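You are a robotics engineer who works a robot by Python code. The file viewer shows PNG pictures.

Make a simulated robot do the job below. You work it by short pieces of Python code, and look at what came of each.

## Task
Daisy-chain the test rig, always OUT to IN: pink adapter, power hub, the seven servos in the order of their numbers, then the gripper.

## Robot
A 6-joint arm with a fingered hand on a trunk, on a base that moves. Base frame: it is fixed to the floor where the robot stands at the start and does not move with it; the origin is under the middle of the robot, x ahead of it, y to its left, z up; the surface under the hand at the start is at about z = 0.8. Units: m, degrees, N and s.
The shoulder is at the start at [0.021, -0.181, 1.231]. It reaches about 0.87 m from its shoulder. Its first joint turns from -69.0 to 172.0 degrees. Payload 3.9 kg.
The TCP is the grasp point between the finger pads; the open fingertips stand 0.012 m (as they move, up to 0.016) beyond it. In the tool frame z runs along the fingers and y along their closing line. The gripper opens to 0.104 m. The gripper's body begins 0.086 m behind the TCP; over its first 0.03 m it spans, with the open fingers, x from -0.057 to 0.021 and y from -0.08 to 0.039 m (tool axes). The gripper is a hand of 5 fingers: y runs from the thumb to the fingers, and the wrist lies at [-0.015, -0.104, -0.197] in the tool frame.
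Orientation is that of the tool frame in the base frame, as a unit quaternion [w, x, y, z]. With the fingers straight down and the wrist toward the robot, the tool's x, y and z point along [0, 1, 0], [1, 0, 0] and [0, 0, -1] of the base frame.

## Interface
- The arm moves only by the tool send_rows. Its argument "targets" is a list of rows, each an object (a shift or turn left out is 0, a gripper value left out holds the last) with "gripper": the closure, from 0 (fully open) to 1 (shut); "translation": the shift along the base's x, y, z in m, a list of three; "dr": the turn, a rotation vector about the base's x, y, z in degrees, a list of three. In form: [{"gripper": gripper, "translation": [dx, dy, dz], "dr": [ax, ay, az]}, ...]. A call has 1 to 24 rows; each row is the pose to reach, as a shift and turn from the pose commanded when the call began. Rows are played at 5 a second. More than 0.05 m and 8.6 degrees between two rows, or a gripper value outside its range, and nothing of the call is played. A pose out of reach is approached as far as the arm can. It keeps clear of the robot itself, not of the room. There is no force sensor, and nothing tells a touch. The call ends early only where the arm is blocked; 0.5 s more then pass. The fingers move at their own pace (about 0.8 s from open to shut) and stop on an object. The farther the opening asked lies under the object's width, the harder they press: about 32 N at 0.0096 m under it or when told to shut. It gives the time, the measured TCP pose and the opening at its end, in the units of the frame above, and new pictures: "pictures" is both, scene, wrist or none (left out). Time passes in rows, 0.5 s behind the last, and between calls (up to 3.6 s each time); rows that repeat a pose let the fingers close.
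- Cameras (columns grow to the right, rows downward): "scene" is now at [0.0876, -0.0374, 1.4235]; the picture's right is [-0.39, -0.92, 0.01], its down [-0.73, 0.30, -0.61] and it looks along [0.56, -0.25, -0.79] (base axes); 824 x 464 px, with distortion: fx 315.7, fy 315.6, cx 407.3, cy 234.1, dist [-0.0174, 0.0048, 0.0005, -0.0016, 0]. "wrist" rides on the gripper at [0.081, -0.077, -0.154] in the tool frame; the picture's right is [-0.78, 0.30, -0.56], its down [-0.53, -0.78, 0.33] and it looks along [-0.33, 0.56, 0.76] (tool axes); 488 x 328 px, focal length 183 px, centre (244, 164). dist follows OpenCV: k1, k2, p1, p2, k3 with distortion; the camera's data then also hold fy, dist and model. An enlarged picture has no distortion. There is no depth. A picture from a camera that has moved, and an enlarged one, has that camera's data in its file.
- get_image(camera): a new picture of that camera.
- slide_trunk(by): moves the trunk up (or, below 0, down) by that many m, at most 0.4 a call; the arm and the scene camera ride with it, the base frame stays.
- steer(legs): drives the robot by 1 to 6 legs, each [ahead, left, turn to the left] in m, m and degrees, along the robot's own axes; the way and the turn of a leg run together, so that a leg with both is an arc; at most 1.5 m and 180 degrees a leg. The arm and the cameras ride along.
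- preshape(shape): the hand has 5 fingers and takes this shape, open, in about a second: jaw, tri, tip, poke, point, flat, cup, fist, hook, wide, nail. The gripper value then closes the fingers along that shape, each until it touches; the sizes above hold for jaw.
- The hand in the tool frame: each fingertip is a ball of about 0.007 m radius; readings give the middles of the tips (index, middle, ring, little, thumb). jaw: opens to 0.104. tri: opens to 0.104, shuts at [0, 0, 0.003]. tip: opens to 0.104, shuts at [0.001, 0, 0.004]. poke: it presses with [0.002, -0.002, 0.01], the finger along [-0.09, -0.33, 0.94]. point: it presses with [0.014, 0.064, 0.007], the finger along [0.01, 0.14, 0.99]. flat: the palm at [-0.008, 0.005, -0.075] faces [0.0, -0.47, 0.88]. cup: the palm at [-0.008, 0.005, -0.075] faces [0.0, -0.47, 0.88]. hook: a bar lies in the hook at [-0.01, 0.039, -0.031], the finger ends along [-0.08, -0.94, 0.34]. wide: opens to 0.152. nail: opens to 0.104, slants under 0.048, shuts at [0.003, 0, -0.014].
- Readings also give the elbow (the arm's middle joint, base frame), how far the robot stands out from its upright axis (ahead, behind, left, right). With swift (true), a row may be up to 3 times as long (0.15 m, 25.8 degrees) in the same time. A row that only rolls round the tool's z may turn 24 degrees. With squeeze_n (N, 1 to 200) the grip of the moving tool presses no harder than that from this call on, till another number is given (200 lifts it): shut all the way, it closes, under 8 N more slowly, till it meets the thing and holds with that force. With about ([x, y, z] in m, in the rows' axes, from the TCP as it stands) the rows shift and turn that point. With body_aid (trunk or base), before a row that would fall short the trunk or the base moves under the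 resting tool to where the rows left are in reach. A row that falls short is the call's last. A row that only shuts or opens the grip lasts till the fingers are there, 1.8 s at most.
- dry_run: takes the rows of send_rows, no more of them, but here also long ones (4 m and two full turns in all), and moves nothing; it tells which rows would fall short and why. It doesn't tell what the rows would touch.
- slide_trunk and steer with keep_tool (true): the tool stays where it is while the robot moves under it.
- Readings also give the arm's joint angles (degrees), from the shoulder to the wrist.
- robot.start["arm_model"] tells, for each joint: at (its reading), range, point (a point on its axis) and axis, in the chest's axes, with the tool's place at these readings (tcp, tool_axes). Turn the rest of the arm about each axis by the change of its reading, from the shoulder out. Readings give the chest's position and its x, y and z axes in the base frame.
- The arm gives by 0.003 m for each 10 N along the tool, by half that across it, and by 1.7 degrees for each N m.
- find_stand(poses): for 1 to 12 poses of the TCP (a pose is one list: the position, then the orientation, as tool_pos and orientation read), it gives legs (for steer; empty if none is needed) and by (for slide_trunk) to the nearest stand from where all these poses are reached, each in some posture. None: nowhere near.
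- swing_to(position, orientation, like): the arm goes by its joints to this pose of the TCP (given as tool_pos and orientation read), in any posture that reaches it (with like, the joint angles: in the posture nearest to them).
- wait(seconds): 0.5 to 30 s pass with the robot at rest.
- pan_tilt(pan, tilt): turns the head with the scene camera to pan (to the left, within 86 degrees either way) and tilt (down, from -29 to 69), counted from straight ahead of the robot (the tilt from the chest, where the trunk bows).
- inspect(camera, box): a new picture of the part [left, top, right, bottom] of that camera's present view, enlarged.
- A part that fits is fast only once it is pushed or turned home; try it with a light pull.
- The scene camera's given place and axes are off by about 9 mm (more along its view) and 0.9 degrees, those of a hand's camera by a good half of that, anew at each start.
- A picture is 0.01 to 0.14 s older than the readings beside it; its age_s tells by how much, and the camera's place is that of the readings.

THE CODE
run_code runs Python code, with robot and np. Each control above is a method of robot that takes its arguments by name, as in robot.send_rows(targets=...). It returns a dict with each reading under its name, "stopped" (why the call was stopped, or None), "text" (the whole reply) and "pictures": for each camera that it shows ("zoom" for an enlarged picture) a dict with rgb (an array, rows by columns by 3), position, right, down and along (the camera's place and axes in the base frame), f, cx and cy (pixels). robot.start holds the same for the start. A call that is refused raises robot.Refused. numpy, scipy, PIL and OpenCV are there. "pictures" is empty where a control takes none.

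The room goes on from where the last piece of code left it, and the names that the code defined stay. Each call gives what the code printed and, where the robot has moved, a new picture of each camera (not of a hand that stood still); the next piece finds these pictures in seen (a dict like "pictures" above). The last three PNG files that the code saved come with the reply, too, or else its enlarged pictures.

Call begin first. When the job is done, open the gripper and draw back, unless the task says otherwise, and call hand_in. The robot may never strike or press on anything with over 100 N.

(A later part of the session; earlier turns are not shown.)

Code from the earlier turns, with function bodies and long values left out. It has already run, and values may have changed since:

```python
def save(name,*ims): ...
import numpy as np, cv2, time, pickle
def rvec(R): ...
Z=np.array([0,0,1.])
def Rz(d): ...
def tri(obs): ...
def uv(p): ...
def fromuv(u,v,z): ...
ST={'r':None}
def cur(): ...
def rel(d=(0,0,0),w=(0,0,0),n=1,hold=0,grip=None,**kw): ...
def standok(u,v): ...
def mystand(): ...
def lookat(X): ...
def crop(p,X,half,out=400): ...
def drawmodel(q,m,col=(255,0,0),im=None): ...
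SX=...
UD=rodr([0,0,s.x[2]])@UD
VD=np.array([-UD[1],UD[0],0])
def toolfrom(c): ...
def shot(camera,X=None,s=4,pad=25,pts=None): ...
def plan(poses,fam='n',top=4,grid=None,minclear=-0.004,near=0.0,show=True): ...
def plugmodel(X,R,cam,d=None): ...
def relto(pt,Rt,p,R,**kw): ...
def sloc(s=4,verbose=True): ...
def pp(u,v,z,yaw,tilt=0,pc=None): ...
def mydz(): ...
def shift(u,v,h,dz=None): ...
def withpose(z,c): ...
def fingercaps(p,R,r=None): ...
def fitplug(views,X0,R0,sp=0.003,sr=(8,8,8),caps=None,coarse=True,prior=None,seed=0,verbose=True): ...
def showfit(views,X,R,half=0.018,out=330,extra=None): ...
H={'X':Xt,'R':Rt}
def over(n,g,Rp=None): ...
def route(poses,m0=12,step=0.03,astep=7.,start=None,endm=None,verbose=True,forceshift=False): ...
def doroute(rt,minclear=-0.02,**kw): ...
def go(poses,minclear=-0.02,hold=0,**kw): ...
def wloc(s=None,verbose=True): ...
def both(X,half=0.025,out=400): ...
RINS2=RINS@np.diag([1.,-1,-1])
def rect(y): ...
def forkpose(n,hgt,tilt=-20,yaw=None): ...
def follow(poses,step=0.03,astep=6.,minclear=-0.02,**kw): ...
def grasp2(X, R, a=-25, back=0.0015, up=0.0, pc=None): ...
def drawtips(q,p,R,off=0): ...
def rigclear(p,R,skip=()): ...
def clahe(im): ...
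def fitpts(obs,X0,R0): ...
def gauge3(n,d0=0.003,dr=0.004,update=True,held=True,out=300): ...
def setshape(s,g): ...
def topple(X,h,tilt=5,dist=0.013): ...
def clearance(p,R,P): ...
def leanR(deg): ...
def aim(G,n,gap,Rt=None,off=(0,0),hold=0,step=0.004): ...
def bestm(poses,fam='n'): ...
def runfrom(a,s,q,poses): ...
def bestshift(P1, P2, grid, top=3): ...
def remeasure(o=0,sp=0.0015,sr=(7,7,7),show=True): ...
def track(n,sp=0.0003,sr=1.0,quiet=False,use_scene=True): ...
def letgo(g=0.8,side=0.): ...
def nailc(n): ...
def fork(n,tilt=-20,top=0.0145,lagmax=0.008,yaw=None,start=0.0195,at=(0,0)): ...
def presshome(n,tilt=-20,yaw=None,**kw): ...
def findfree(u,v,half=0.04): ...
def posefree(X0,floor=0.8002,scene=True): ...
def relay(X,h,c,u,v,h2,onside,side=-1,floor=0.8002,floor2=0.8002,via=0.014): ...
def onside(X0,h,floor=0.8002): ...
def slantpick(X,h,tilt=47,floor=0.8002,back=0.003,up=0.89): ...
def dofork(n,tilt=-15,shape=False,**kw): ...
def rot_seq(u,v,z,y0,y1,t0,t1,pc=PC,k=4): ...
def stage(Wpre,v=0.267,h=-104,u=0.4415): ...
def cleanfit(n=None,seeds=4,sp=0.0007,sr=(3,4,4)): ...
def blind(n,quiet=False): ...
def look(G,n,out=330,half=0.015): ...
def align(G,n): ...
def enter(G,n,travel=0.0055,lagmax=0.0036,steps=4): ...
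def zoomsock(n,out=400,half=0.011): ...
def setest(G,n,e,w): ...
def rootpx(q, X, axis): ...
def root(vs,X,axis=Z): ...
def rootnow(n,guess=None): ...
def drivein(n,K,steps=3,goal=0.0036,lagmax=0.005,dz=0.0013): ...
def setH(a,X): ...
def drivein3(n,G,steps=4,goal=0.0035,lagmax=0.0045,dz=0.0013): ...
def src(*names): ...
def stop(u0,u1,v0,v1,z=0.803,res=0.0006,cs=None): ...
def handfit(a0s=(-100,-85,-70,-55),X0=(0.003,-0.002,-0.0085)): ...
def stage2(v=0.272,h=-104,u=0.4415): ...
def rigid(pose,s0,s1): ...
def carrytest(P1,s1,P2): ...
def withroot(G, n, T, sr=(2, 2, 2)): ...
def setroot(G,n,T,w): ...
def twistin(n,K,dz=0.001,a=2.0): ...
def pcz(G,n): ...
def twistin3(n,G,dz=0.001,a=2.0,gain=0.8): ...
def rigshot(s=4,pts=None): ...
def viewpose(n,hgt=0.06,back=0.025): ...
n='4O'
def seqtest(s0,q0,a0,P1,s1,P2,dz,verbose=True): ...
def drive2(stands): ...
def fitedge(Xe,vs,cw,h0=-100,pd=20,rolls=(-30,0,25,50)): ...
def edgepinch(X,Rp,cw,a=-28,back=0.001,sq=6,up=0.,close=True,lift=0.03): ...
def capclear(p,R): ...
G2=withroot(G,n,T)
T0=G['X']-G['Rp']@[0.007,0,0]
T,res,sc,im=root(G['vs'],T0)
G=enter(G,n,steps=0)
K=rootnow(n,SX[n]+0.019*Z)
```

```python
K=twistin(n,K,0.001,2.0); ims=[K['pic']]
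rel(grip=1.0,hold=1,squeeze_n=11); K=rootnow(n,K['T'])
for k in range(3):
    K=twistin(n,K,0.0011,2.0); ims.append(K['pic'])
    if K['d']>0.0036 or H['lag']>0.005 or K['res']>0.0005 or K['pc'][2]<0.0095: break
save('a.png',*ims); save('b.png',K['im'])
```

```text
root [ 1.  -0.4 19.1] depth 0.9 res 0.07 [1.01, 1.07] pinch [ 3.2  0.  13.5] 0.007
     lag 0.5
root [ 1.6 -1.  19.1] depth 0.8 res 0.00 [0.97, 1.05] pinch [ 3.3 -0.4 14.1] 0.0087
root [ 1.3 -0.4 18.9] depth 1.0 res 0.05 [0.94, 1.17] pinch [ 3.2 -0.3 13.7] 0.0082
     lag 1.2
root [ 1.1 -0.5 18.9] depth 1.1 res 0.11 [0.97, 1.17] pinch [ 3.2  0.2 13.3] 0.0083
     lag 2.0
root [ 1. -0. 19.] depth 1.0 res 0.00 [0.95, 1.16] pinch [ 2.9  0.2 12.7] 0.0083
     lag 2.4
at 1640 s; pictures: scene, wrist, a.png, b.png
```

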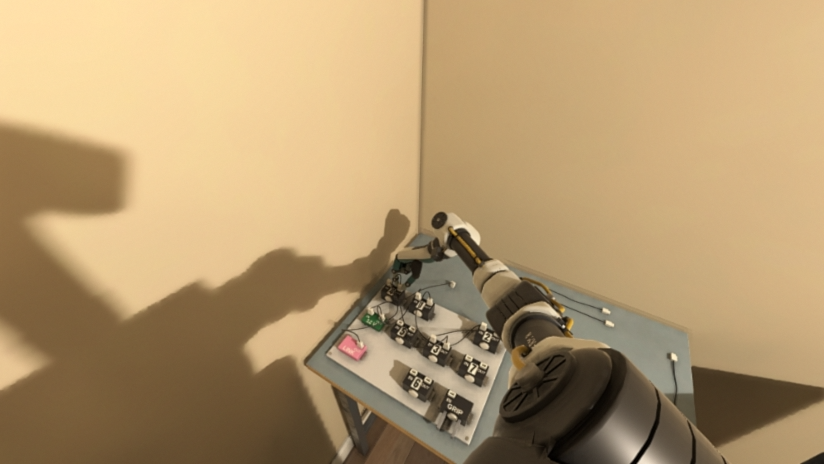

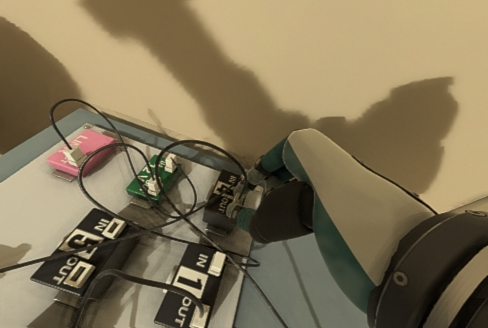

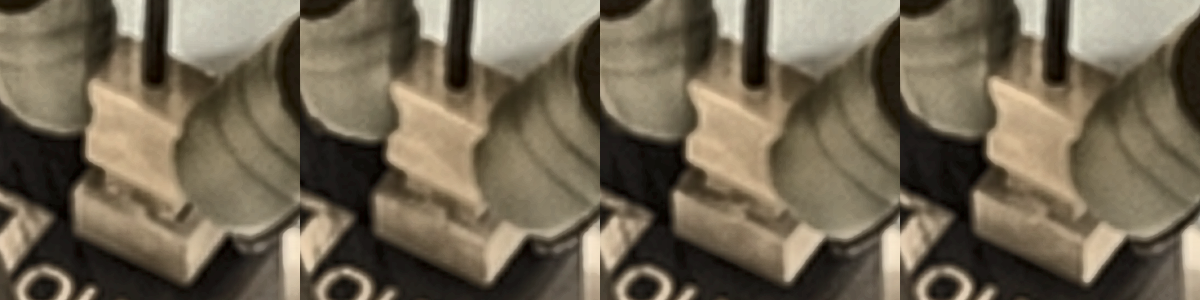

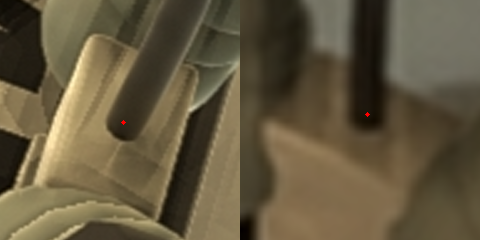

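```python
vs,cr,cw=both(SX[n]-0.016*UD+0.015*Z,0.035,600); save('a.png',clahe(cr[0]['rgb']),clahe(cr[1]['rgb'])); print(ST['r']['fingertips'])
p,R=K['p'],K['R']; print([np.round(uv(p+R@np.array(f)-SX[n])*1000,1) for f in ST['r']['fingertips']])
```

```text
loc [(34, 0.19), (25, 0.06)]
[[0.0013, 0.0091, 0.0037], [-0.009, -0.002, -0.0574], [-0.0244, -0.0038, -0.0657], [-0.0369, -0.0063, -0.0711], [0.0019, -0.0124, 0.0034]]
[array([-7.8,  0.5, 13.7]), array([ 9.9, 34.1, 63.9]), array([12.1, 51.5, 65.2]), array([14.7, 65.1, 64.8]), array([13.6, -0.2, 11.6])]
at 1640 s; pictures: a.png
```

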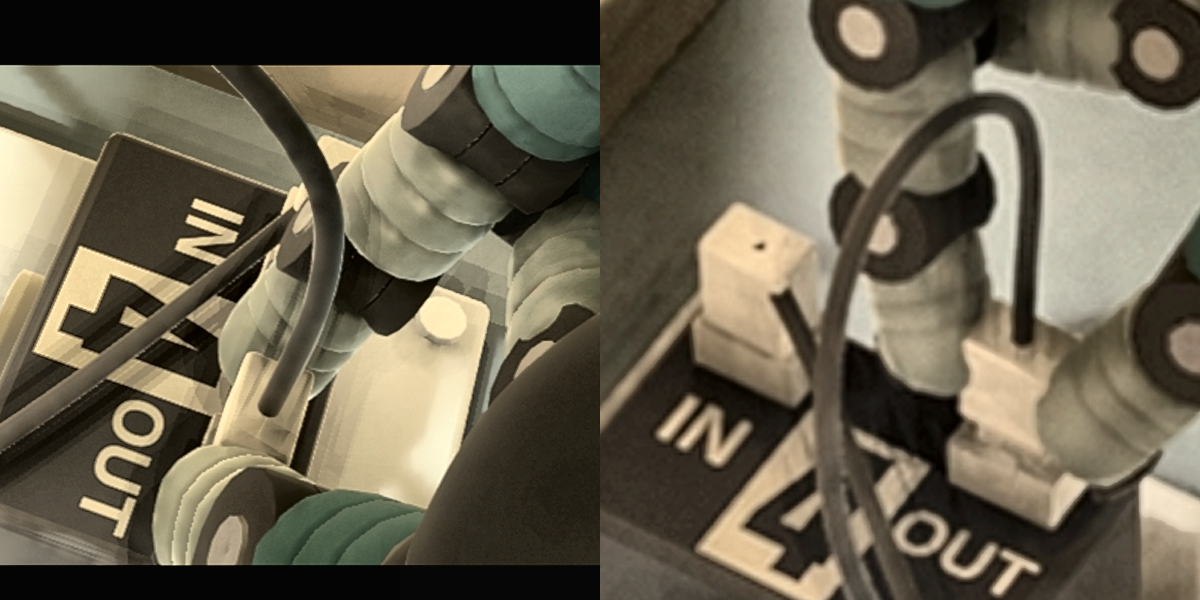

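```python
z0=K['pc'][2]; rel(0.0005*UD+0.0005*Z,w=-3.2*VD,n=2,hold=0,about=(SX[n]-K['p']).tolist()); K=rootnow(n,K['T']-0.0005*UD); H['lag']+=-0.0005-(z0-K['pc'][2]); ims=[clahe(crop(K['vs'][1],SX[n]+0.006*Z,0.016,300)['rgb'])]
K=twistin(n,K,0.001,2.0); ims.append(K['pic']); save('a.png',*ims,K['im'])
```

```text
root [-0.7  0.7 18.8] depth 1.1 res 0.01 [0.97, 1.19] pinch [ 1.9  0.7 12.8] 0.0083
root [-0.3 -0.3 17.8] depth 2.2 res 0.05 [0.99, 1.17] pinch [ 2.3 -0.2 11.9] 0.0083
     lag 2.2
at 1642 s; pictures: scene, wrist, a.png
```

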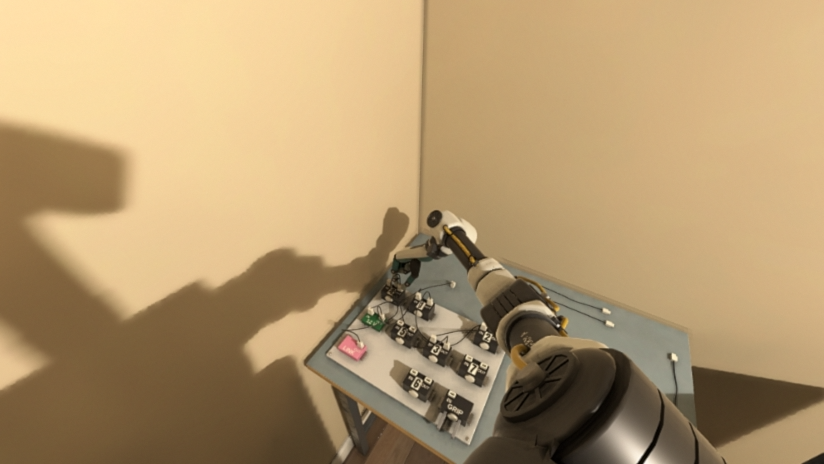

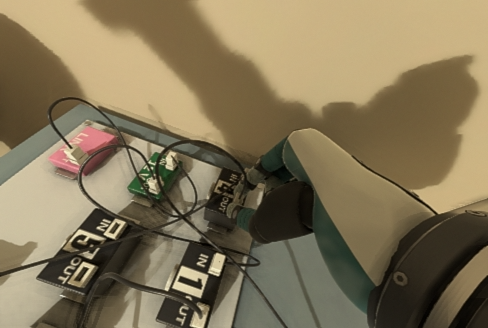

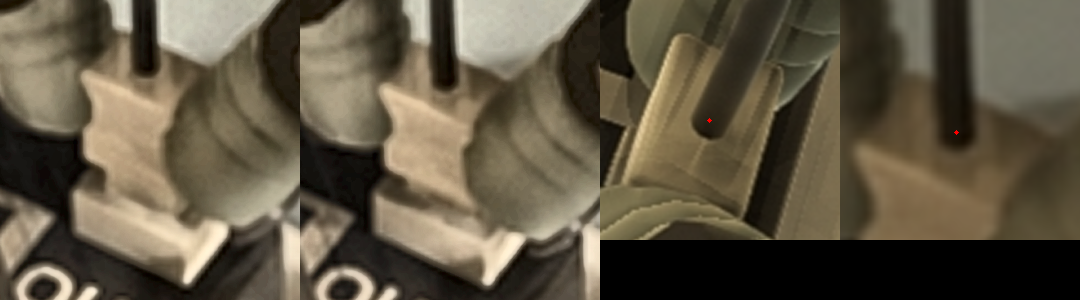

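```python
ims=[]
for k in range(3):
    K=twistin(n,K,0.0011,2.0); ims.append(K['pic'])
    if K['d']>0.0036 or H['lag']>0.005 or K['res']>0.0005 or K['pc'][2]<0.009: break
save('a.png',*ims,K['im'])
```

```text
root [-0.4  0.9 17.7] depth 2.2 res 0.03 [0.99, 1.19] pinch [ 2.   0.8 11.3] 0.0083
     lag 2.6
root [-0.3 -0.5 17.4] depth 2.6 res 0.08 [1.0, 1.14] pinch [ 2.4 -0.3 10.6] 0.0083
     lag 3.1
root [-0.3 -0.1 16.8] depth 3.2 res 0.01 [0.99, 1.18] pinch [ 2.3  0.1 10. ] 0.0083
     lag 3.6
at 1646 s; pictures: scene, wrist, a.png
```

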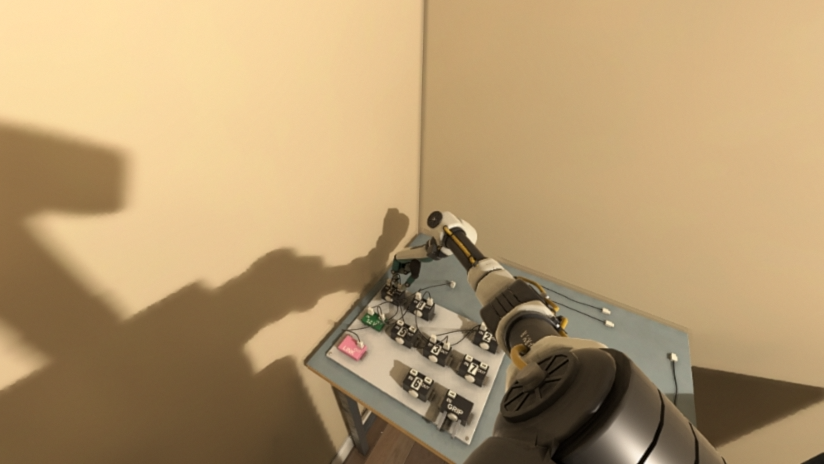

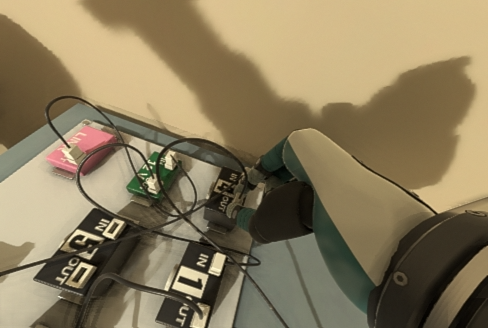

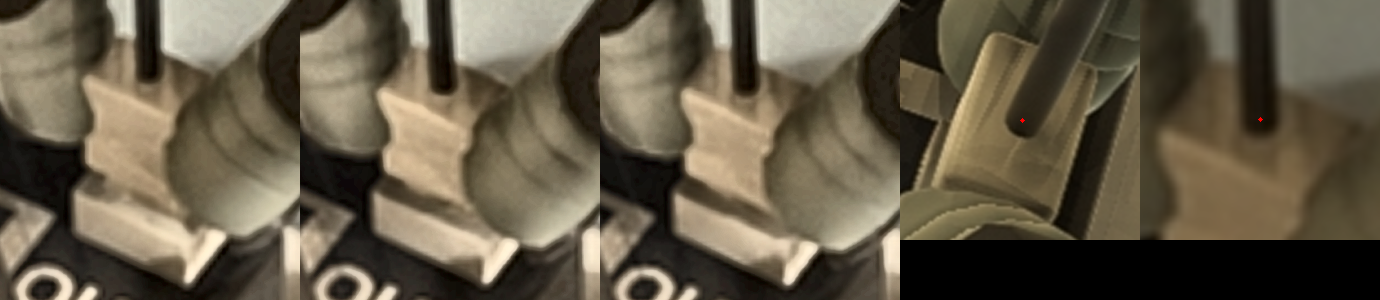

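```python
K=twistin(n,K,0.0012,2.0); a=K['pic']
letgo(0.83,0.001); K=rootnow(n,K['T']); save('a.png',a,K['im'])
```

```text
root [-0.5  0.1 14.3] depth 5.7 res 0.06 [0.96, 1.13] pinch [2.2 0.1 7.6] 0.0083
     lag 2.4
root [-0.1  0.2 14.7] depth 5.3 res 0.14 [1.1, 1.23] pinch [ 1.5 15.8 36.5] 0.0174
at 1650 s; pictures: scene, wrist, a.png
```

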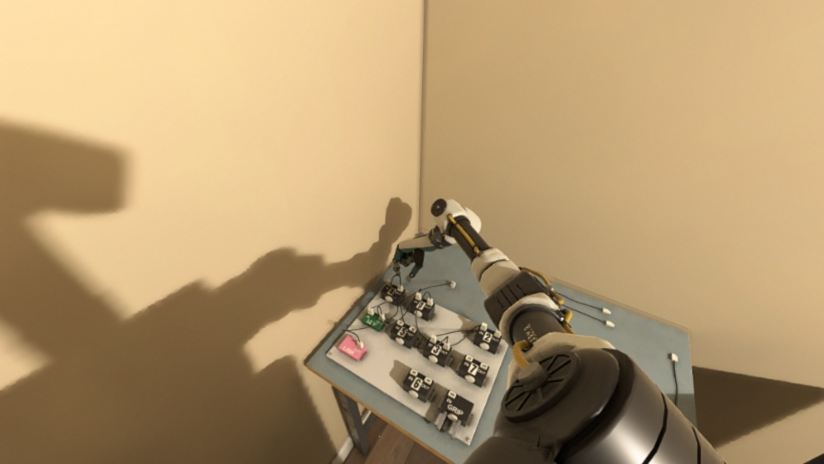

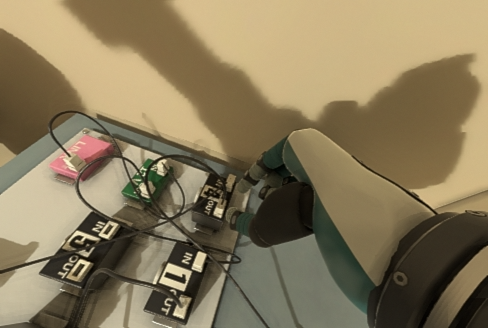

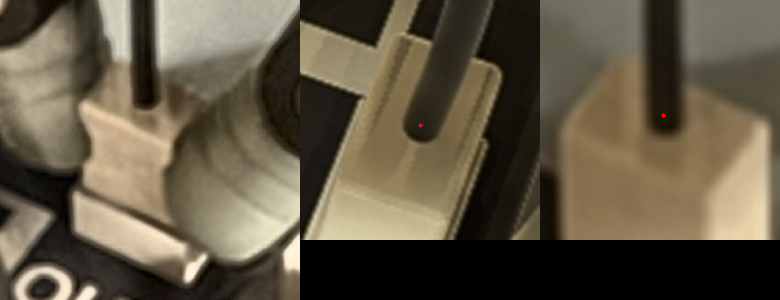

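```python
im=dofork(n,shape=True,start=0.017); K=rootnow(n,SX[n]+0.014*Z); save('a.png',im,K['im'])
save('b.png',stop(-0.41,0.0,0.40,0.82,res=0.0006))
```

```text
route [('move', 0, 3, 46)] end q [21, 38, 0, 61, 69, -65, -36] (0.017, 'thumb-1I')
fork [ 0.2  0.6 18.3] 0.0047
    [ 1.1  0.5 15.2] lag -1.1 0.0046
    [ 0.3  1.1 15.2] lag 0.9 0.0046
    [ 0.   0.8 14.4] lag 2.1 0.0039
    [ 0.6  1.5 14.3] lag 4.0 0.0039
    [ 0.7  1.6 14.4] lag 6.1 0.0045
    [ 0.9  0.6 14.5] lag 8.2 0.0059
    [ 0.9  0.3 14.4] lag 10.1 0.006
4O depth 5.8 rot [-1.  -0.9  2.9] q 0.83 w 0.0237 pinch [ 0.  22.  50.3]
root [-0.3 -0.2 14.4] depth 5.6 res 0.18 [1.05, 1.23] pinch [ 0.  22.  50.3] 0.0237
at 1669 s; pictures: scene, wrist, a.png, b.png
```

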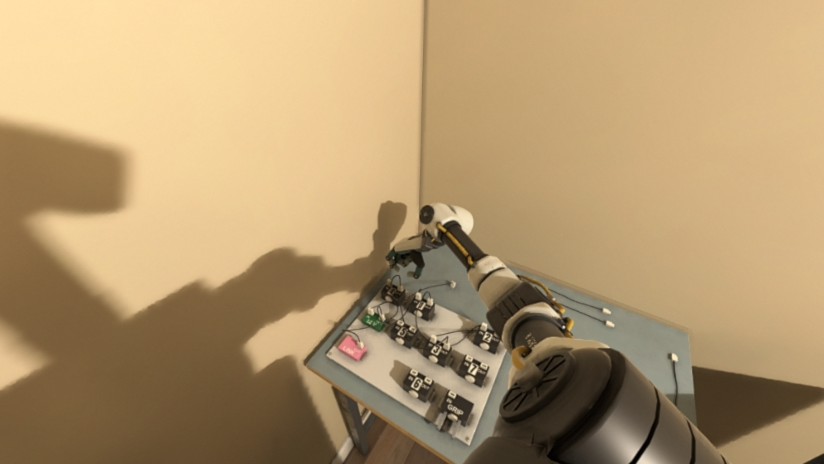

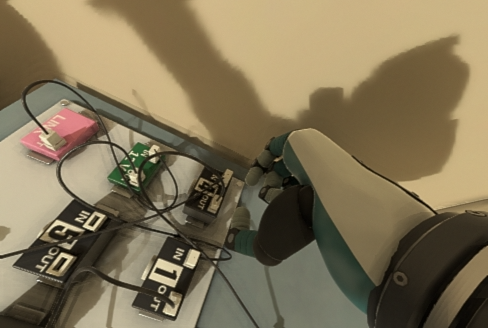

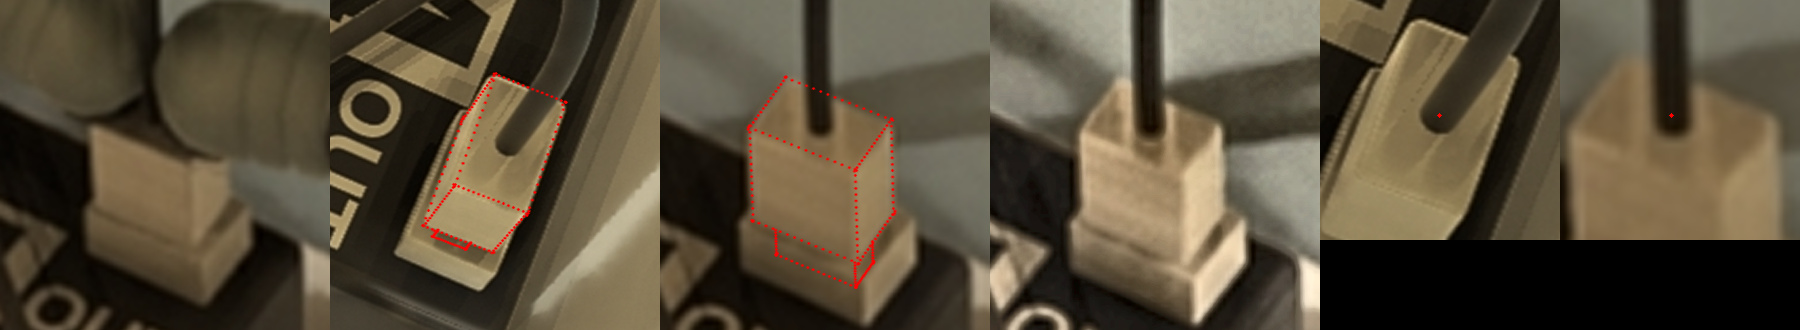

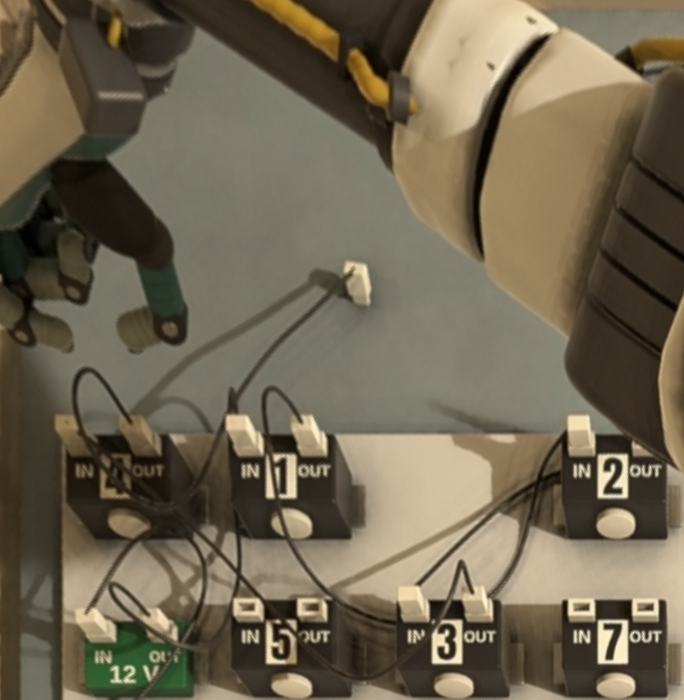

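```python
p,R=cur(); go([(p+0.05*Z,R),pp(-0.19,0.66,0.90,150,5)],m0=12,hold=2)
Xf=fromuv(-0.196,0.648,0.807); lookat(fromuv(-0.18,0.55,0.82)); vs,cr,cw=both(Xf,0.03,450); save('a.png',cr[0]['rgb'],cr[1]['rgb'])
```

```text
route [('move', 0, 8, 45)] end q [-2, 57, 0, 75, 60, -43, -11] (0.062, 'index-lwall')
loc [(18, 0.26), (26, 0.08)]
at 1672 s; pictures: scene, wrist, a.png
```

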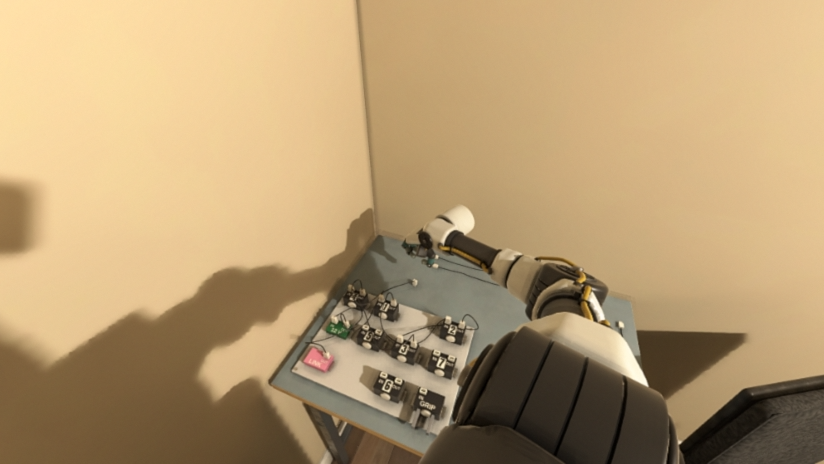

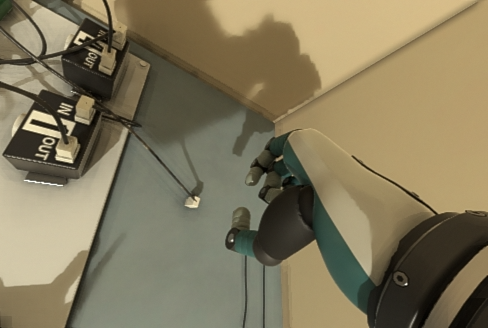

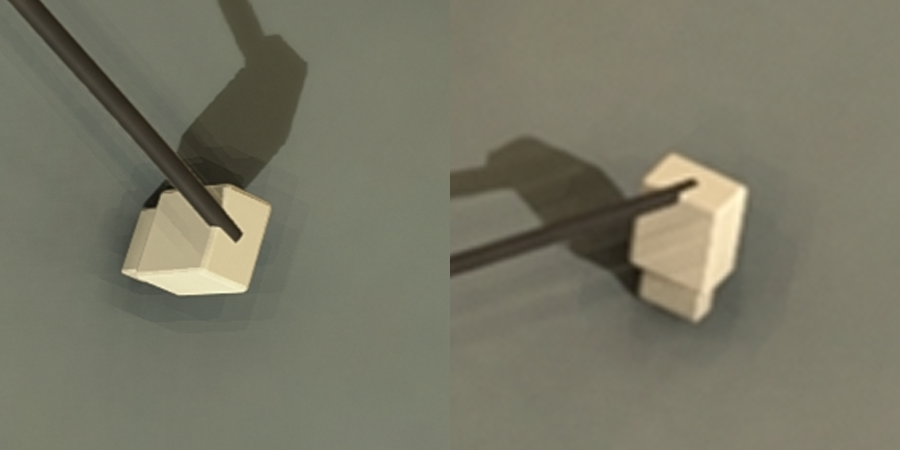

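```python
caps=fingercaps(*toolfrom(cw)); res=[]
T,rs=tri([(cr[0],237,238),(cr[1],693-450,183)]); print(uv(T),rs)
for yaw in (-30,-10,10,30):
    R0=Rz(yaw)@leanR(-12); X_,R_,info=fitplug(vs,T+R0@[0.007,0,0],R0,sp=0.001,sr=(10,10,10),caps=caps,verbose=False); res.append((info['inl']/max(info['vis'],1)-0.3*info['med'],X_,R_,info))
res.sort(key=lambda x:-x[0]); _,X,Rp,info=res[0]; print([round(r_[0],2) for r_ in res],info,uv(X),np.round(uv(np.degrees(rvec(Rp@RINS2.T))),1),'nose',uv(X+Rp@[0.013,0,0]))
save('a.png',showfit(vs,X,Rp,0.02,400))
Sx=np.array(list(mystand())+[mydz()])
for a_ in (0,-8,-15,-22):
    pg,Rg=grasp2(X,Rp,a_,0.001,0); print(a_,rigclear(pg,Rg),runfrom(cur(),Sx,np.array(ST['r']['joint angles'],float),[(pg,Rg)])[:2])
```

```text
[-0.1918  0.6436  0.8218] [0.0002 0.0002]
[0.64, 0.64, 0.64, 0.63] {'n': 166, 'vis': 180, 'inl': 125, 'med': 0.18} [-0.192   0.6419  0.8154] [-14.5   1.9  -9.5] nose [-0.1927  0.6387  0.8029]
0 (0.0477, 'thumb-table') (np.float64(-1.0), array([ 29.5091,  47.4858,   0.    ,  28.8833,  83.7446, -63.0774, -59.5499]))
-8 (0.0454, 'thumb-table') (np.float64(-1.0), array([ 47.9467,  44.9305,   0.    ,   2.    ,  79.0125, -75.4131, -71.2131]))
-15 (0.025, 'wrist-bwall') (np.float64(-1.0), array([ 24.1296,  47.6299,   0.    ,  36.3775,  96.4527, -81.9799, -50.7267]))
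-22 (0.0058, 'wrist-bwall') (np.float64(-1.0), array([ 46.9789,  44.2387,   0.    ,   2.    ,  83.6795, -94.259 , -63.8367]))
at 1672 s; pictures: a.png
```

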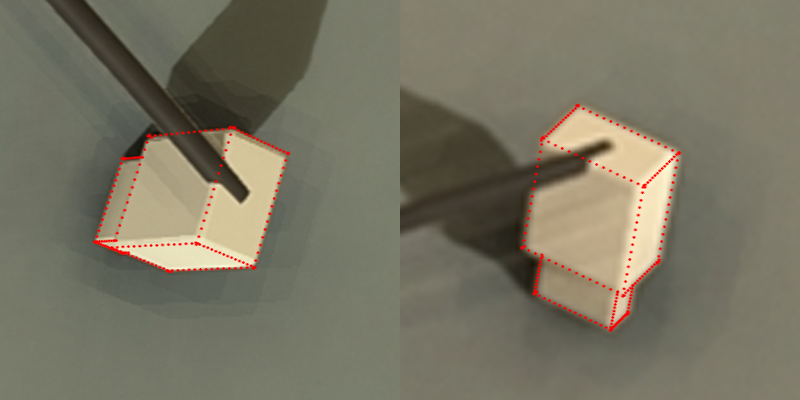

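```python
n='5I'; pg,Rg=grasp2(X,Rp,-8,0.002,0); H['X']=Rg.T@(X-pg); H['R']=Rg.T@Rp; print(rigclear(pg,Rg))
grid=[(u,v,hh,dz) for u in (0.0,0.04,0.08,0.12,0.16) for v in (-0.042,-0.07) for hh in (45,52,58,64,70) for dz in (-0.12,-0.08,-0.03,0.02,0.06) if standok(u,v)]
out=plan([(pg+0.05*Z,Rg),(pg,Rg)],grid=grid,top=5,minclear=-0.02)
out=plan([(pg+0.05*Z,Rg),(pg,Rg),pp(-0.27,0.55,1.05,160,10),pp(-0.31,0.42,0.98,169,-5),over(n,0.0,RINS2)],grid=grid,top=5,minclear=-0.02)
out=plan([over(n,0.08,RINS2),over(n,0.0,RINS2),forkpose(n,0.01,-15)],grid=[(u,v,hh,dz) for u in (0.0,0.04,0.08,0.12,0.16) for v in (-0.042,-0.07,-0.11) for hh in (45,52,58,64,70) for dz in (-0.03,0.02,0.06,0.099) if standok(u,v)],top=5,minclear=-0.02)
```

```text
(0.0457, 'wrist-bwall')
feasible 77
   (43, (0.08, -0.04, 64.0, -0.12), [[21, 78, 0, 69, 110, -72, -22], [21, 73, 0, 66, 106, -71, -26]], (0.046, 'wrist-bwall'))
   (42, (0.0, -0.04, 58.0, -0.08), [[17, 75, 0, 69, 110, -72, -29], [18, 68, 0, 65, 104, -73, -33]], (0.046, 'wrist-bwall'))
   (41, (0.0, -0.04, 58.0, -0.12), [[11, 85, 0, 72, 122, -68, -29], [13, 77, 0, 70, 115, -69, -31]], (0.046, 'wrist-bwall'))
   (41, (0.08, -0.04, 64.0, -0.08), [[23, 71, 0, 65, 102, -74, -25], [25, 65, 0, 60, 98, -73, -30]], (0.046, 'wrist-bwall'))
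   (41, (0.12, -0.04, 70.0, -0.08), [[16, 76, 0, 61, 110, -68, -26], [20, 69, 0, 56, 104, -69, -31]], (0.046, 'wrist-bwall'))
feasible 28
   (22, (0.12, -0.04, 70.0, -0.03), [[23, 66, 0, 53, 99, -72, -31], [30, 60, 0, 42, 92, -72, -39], [-2, 99, 0, 106, 74, -50, 23], [-27, 120, 0, 113, 81, -15, 39], [-27, 94, 0, 114, 67, -24, 31]], (0.046, 'wrist-bwall'))
   (19, (0.04, -0.04, 58.0, -0.03), [[32, 57, 0, 58, 88, -80, -32], [35, 53, 0, 48, 84, -78, -39], [33, 53, 0, 109, 51, -93, 0], [27, 37, 0, 117, 53, -96, 4], [1, 56, 0, 119, 64, -65, 5]], (0.046, 'wrist-bwall'))
   (18, (0.0, -0.04, 58.0, 0.02), [[26, 57, 0, 52, 92, -77, -40], [36, 51, 0, 34, 84, -77, -52], [6, 75, 0, 115, 61, -66, 11], [11, 46, 0, 120, 57, -81, 5], [-13, 60, 0, 118, 64, -52, 3]], (0.046, 'wrist-bwall'))
   (16, (0.12, -0.04, 64.0, -0.03), [[40, 55, 0, 48, 81, -80, -33], [48, 50, 0, 31, 75, -77, -44], [40, 45, 0, 99, 41, -96, -5], [34, 33, 0, 106, 46, -96, 1], [10, 47, 0, 110, 58, -73, 3]], (0.046, 'wrist-bwall'))
   (16, (0.04, -0.07, 58.0, -0.08), [[45, 59, 0, 51, 84, -88, -33], [46, 55, 0, 43, 81, -85, -40], [45, 54, 0, 104, 54, -99, -4], [35, 45, 0, 115, 62, -97, 7], [-1, 78, 0, 119, 78, -52, 9]], (0.046, 'wrist-bwall'))
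feasible 182
   (50, (0.12, -0.11, 70.0, 0.1), [[1, 58, 0, 93, 70, -57, -7], [5, 46, 0, 82, 65, -56, -18], [10, 45, 0, 72, 74, -59, -26]], (0.032, 'thumb-5O'))
   (49, (0.16, -0.07, 70.0, 0.1), [[9, 46, 0, 94, 58, -66, -5], [10, 38, 0, 83, 54, -60, -15], [14, 38, 0, 74, 64, -61, -21]], (0.032, 'thumb-5O'))
   (47, (0.16, -0.11, 70.0, 0.06), [[13, 53, 0, 91, 66, -67, -7], [13, 44, 0, 81, 61, -63, -16], [18, 43, 0, 72, 69, -64, -22]], (0.032, 'thumb-5O'))
   (46, (0.16, -0.11, 70.0, 0.1), [[13, 48, 0, 86, 62, -66, -12], [15, 40, 0, 73, 59, -60, -22], [21, 39, 0, 62, 68, -62, -30]], (0.032, 'thumb-5O'))
   (46, (0.16, -0.11, 70.0, 0.02), [[14, 58, 0, 95, 69, -69, -3], [13, 49, 0, 88, 64, -64, -10], [16, 48, 0, 79, 71, -66, -16]], (0.032, 'thumb-5O'))
at 1672 s; pictures: none, as the robot has not moved
```

```python
setshape('tip',0.76)
shift(0.08,-0.042,64,-0.07)
follow([(pg+0.045*Z+0.01*VD,Rg)],hold=1); lookat(fromuv(-0.18,0.55,0.82))
vs,cr,cw=both(X,0.03,450); caps=fingercaps(*toolfrom(cw))
X,Rp,info=fitplug(vs,X,Rp,sp=0.0015,sr=(3,3,3),caps=caps,verbose=False); print(info,uv(X),np.round(uv(np.degrees(rvec(Rp@RINS2.T))),1)); save('a.png',showfit(vs,X,Rp,0.02,400))
```

```text
Traceback (most recent call last):
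  File "code345", line 2, in <module>
    shift(0.08,-0.042,64,-0.07)
    ~~~~~^^^^^^^^^^^^^^^^^^^^^^
RuntimeError: shift not feasible [(-1, True, (0.112, 'palm-bwall')), (-1, False, (0.112, 'palm-bwall'))]
at 1676 s; pictures: scene, wrist
```

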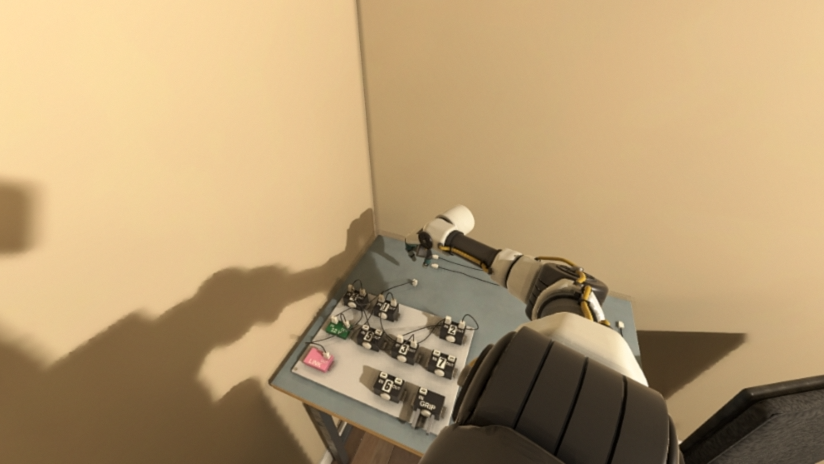

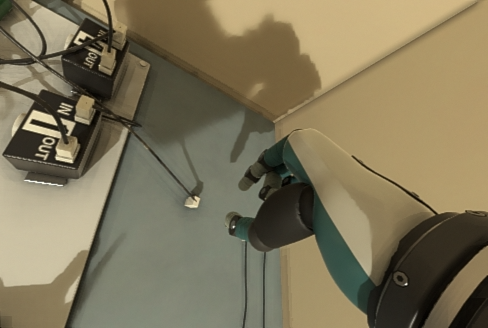

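```python
go([(pg+0.045*Z+0.01*VD,Rg)],tail=[(pg,Rg)],m0=14,endm=30,hold=1); lookat(fromuv(-0.18,0.55,0.82))
vs,cr,cw=both(X,0.03,450); caps=fingercaps(*toolfrom(cw))
X,Rp,info=fitplug(vs,X,Rp,sp=0.0015,sr=(3,3,3),caps=caps,verbose=False); print(info,uv(X),np.round(uv(np.degrees(rvec(Rp@RINS2.T))),1)); save('a.png',showfit(vs,X,Rp,0.02,400))
```

```text
route [('shift', (0.08, -0.04, 60.0, -0.08)), ('move', 0, 5, 30)] end q [35, 57, 0, 58, 87, -79, -29] (0.036, 'wrist-bwall')
stand (0.083, -0.044, 60.0) -0.078 tool moved mm [ 1.5  0.5 -0.7] J [8.1, 75.7, 0.0, 94.3, 67.6, -56.8, 5.3]
loc [(13, 0.19), (26, 0.09)]
{'n': 155, 'vis': 168, 'inl': 140, 'med': 0.17} [-0.1929  0.6443  0.8128] [-16.7   1.2  -9.5]
at 1683 s; pictures: scene, wrist, a.png
```

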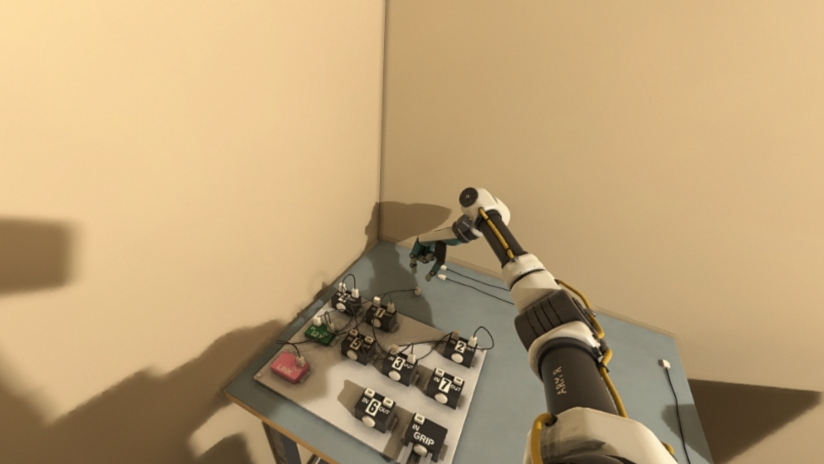

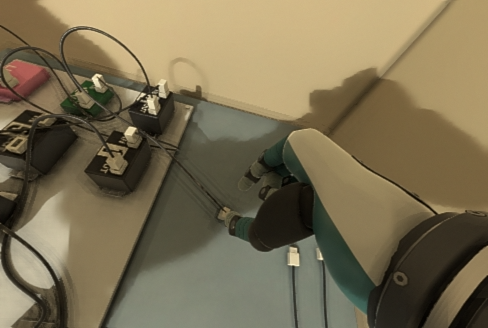

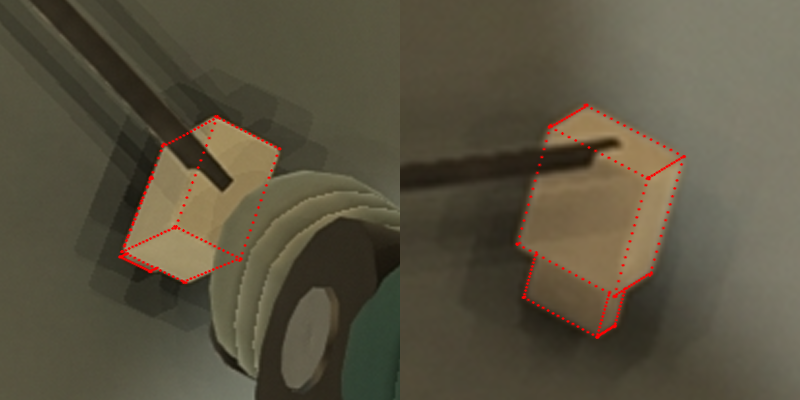

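```python
def fitboth(X,Rp,sp=0.001,sr=(2,2,2)):
    cw=wloc(verbose=False); p,R=toolfrom(cw); vs=[withpose(shot('wrist',X,s=6,pad=5),cw),withpose(shot('scene',X,s=6,pad=5),sloc(verbose=False))]
    X2,R2,info=fitplug(vs,X,Rp,sp=sp,sr=sr,caps=fingercaps(p,R),verbose=False); return X2,R2,p,R,vs,info
pg,Rg=grasp2(X,Rp,-7,0.002,0); p,R=toolfrom(cw); relto(pg-0.014*Rp[:,0]+0.003*VD,Rg,p,R,step=0.012,hold=1)
X,Rp,p,R,vs,info=fitboth(X,Rp); pg,Rg=grasp2(X,Rp,-7,0.002,0); print(info,uv(X),uv(p-pg)*1000)
relto(pg,Rg,p,R,step=0.006,hold=1)
X2,R2,p,R,vs,info=fitboth(X,Rp); pg,Rg=grasp2(X2,R2,-7,0.002,0); print(info,uv(X2),uv(p-pg)*1000,np.degrees(rvec(R@Rg.T)),ST['r']['fingertips'])
qs=[crop(v,X2,0.022,400) for v in vs]; save('a.png',*[drawmodel(q,plugmodel(X2,R2,q['position']),im=drawtips(q,p,R)) for q in qs])
```

```text
{'n': 159, 'vis': 180, 'inl': 146, 'med': 0.14} [-0.1928  0.6444  0.8128] [ 1.3754  7.2826 13.6295]
{'n': 154, 'vis': 182, 'inl': 133, 'med': 0.19} [-0.1929  0.6445  0.8126] [ 0.1351 -0.6184  0.0323] [0.2252 0.3395 0.7473] [[-0.0005, 0.0191, 0.0045], [-0.0092, -0.0028, -0.0476], [-0.0256, -0.0071, -0.0555], [-0.0355, -0.0087, -0.0615], [0.0001, -0.0205, 0.0035]]
at 1686 s; pictures: scene, wrist, a.png
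```

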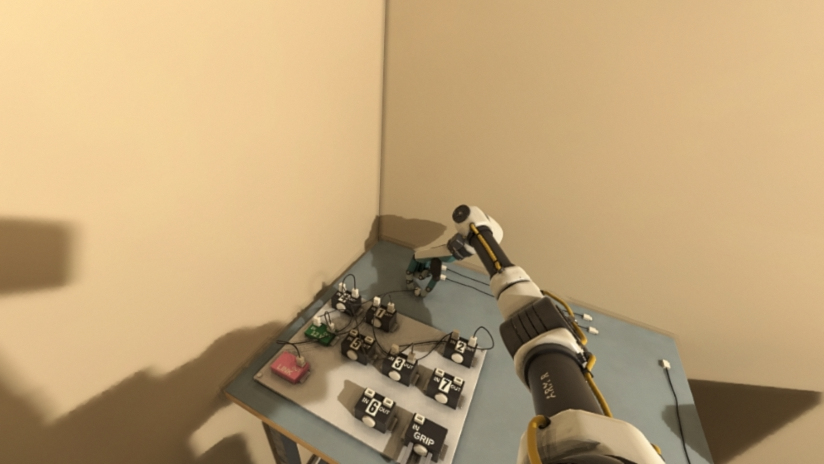

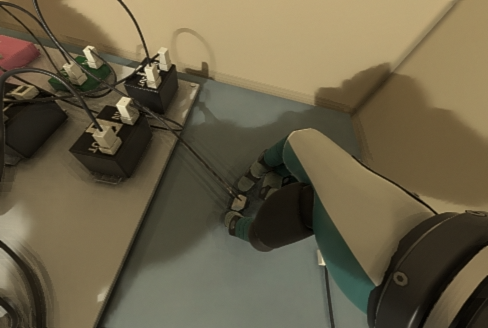

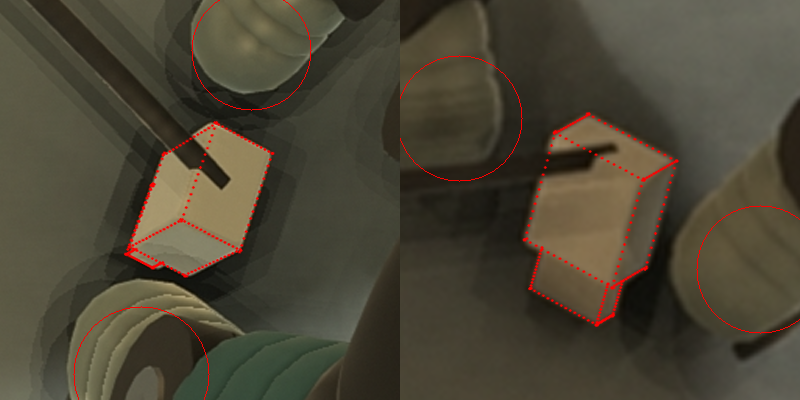

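```python
H['X']=R.T@(X2-p); H['R']=R.T@R2
r=rel(grip=1.0,hold=4,squeeze_n=5.5); r=rel(0.03*Z-0.01*VD,n=3,hold=1); print(r['grip_width'])
G=remeasure(); save('a.png',G['im'])
Ws=[pp(-0.23,0.58,0.98,160,-10),pp(-0.29,0.50,1.10,160,15),pp(-0.32,0.42,1.06,165,10),pp(-0.315,0.40,0.95,169,-5),pp(-0.26,0.42,0.90,169,-7)]
rt=route(Ws,m0=12,tail=[over(n,0.0,RINS2)],endm=25)
```

```text
0.008
{'n': 87, 'vis': 110, 'inl': 82, 'med': 0.21}
in tool [-1.9  1.5  5.3] a -7.8 yaw -4.9 roll -0.0 | tips in plug frame [-2.3  7.4 -3.2] [ -1.  -15.2  -1.4] w 0.008
route [('move', 0, 8, 15), ('shift', (0.24, -0.08, 60.0, 0.01)), ('move', 8, 22, 29)] end q [39, 20, 0, 70, 41, -73, -24] (0.045, 'thumb-5O')
at 1689 s; pictures: scene, wrist, a.png
```

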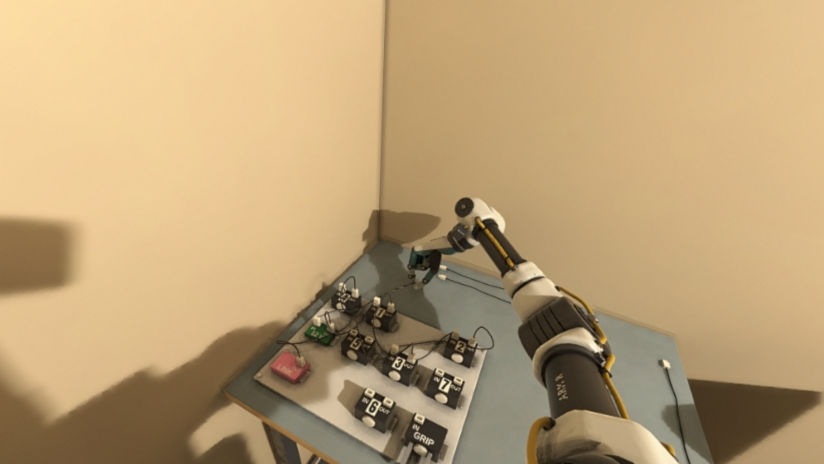

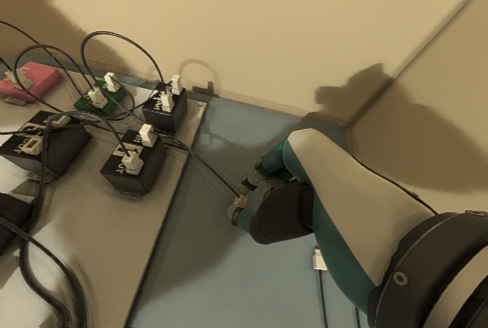

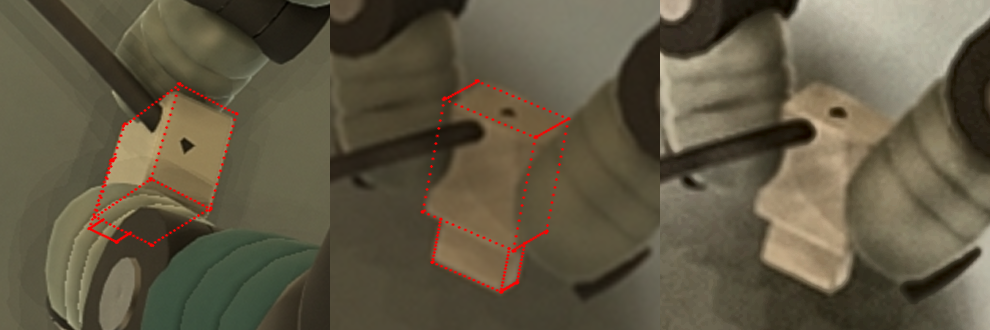

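```python
rt=route(Ws[:4],m0=12,tail=[Ws[4],over(n,0.0,RINS2)],endm=25); doroute(rt); lookat(SX[n]*0.6+0.4*fromuv(-0.18,0.42,0.84)); print(ST['r']['grip_width'])
save('b.png',rigshot(4,[fromuv(-0.40,0.28,0.8),fromuv(-0.12,0.40,0.8),fromuv(-0.33,0.54,0.9),fromuv(-0.315,0.40,0.96)]))
```

```text
route [('move', 0, 8, 15), ('shift', (0.24, -0.08, 60.0, 0.01)), ('move', 8, 19, 29)] end q [39, 20, 0, 70, 41, -73, -24] (0.045, 'thumb-5O')
stand (0.234, -0.079, 59.8) 0.006 tool moved mm [ 1.4  5.4 -1.2] J [65.0, 21.8, 0.0, 53.4, 23.3, -82.2, -23.1]
0.008
at 1702 s; pictures: scene, wrist, b.png
```

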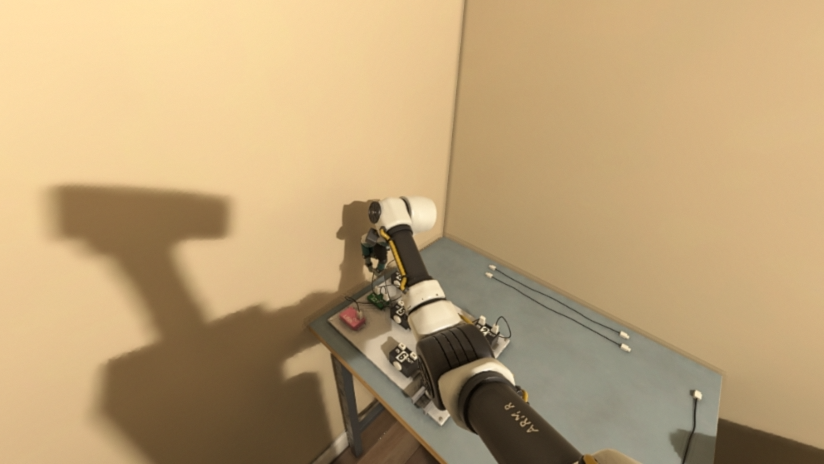

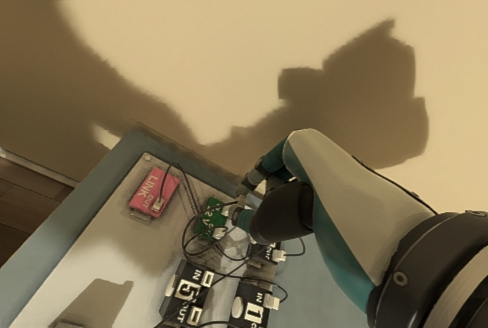

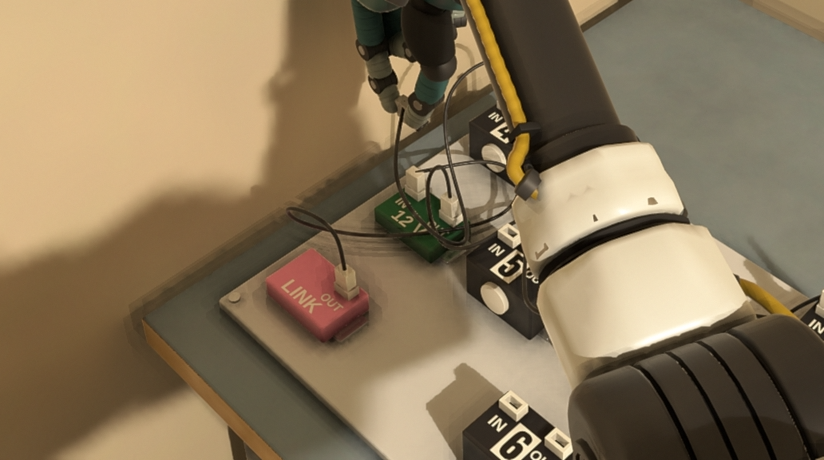

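```python
shift(0.11,-0.10,70,0.08); lookat(SX[n]*0.6+0.4*fromuv(-0.18,0.42,0.84)); print(ST['r']['grip_width'])
pts=[fromuv(-0.40,0.30,0.8),fromuv(-0.14,0.40,0.8),fromuv(-0.33,0.54,0.9),fromuv(-0.315,0.40,0.96)]
save('b.png',rigshot(4,pts),shot('wrist',pts=[fromuv(-0.36,0.34,0.83),fromuv(-0.2,0.42,0.85),fromuv(-0.3,0.53,0.86)],s=2.5,pad=5)['rgb'])
```

```text
stand (0.11, -0.098, 70.3) 0.077 tool moved mm [-0.9  2.2 -0.1] J [13.7, 42.0, 0.0, 93.9, 50.9, -69.9, -4.9]
0.008
at 1708 s; pictures: scene, wrist, b.png
```

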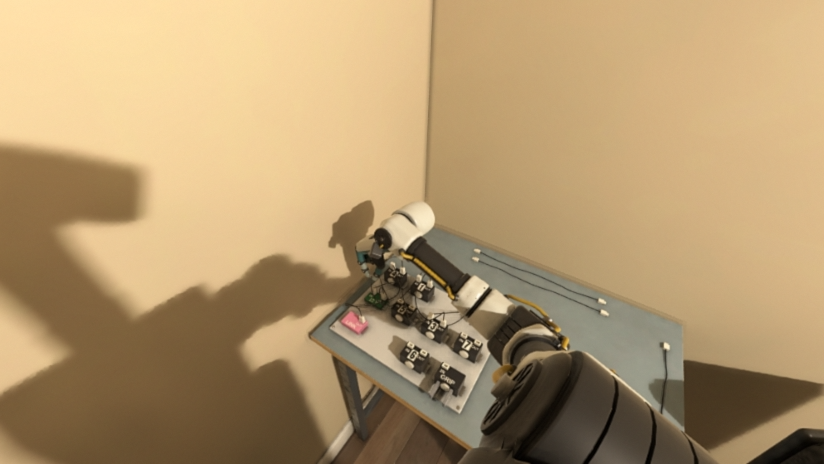

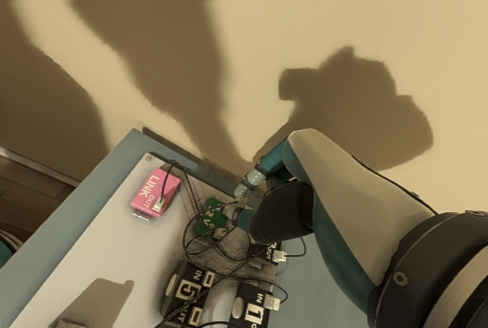

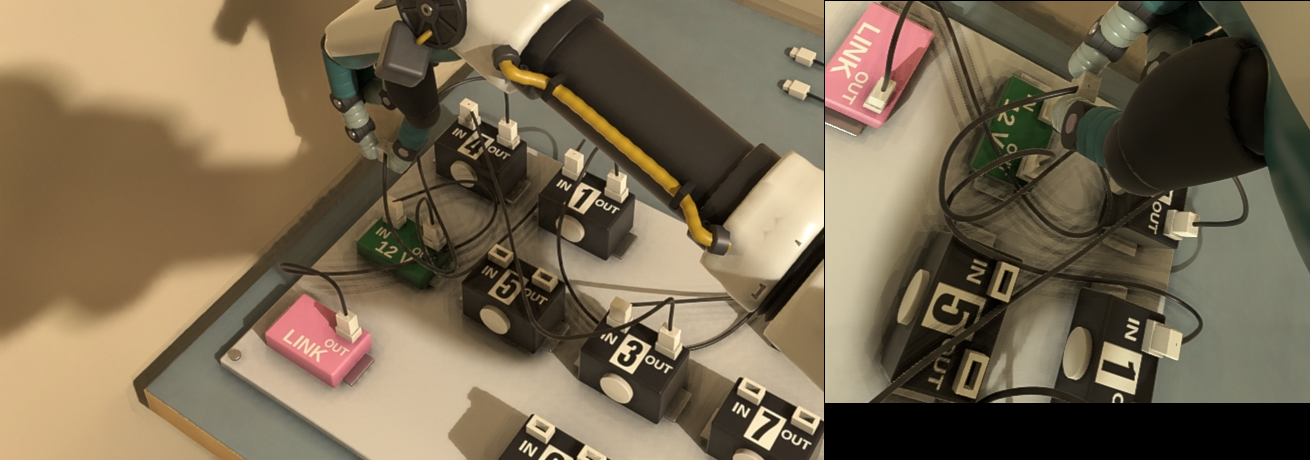

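```python
follow([pp(-0.305,0.385,0.905,169,-7),pp(-0.265,0.41,0.89,169,-8),over(n,0.02,RINS2)],step=0.02,hold=1)
G=remeasure(); save('a.png',G['im']); print(uv(G['tip']-SX[n])*1000)
save('b.png',rigshot(4,pts),shot('wrist',pts=[fromuv(-0.36,0.34,0.83),fromuv(-0.2,0.42,0.85),fromuv(-0.3,0.53,0.86)],s=2,pad=5)['rgb'])
```

```text
{'n': 76, 'vis': 96, 'inl': 63, 'med': 0.26}
in tool [-1.7  0.8  4.5] a -7.9 yaw -2.3 roll -1.9 | tips in plug frame [-1.2  8.2 -3.4] [ -0.9 -14.4  -0.8] w 0.008
[-1.5024  0.237  21.5718]
at 1711 s; pictures: scene, wrist, a.png, b.png
```

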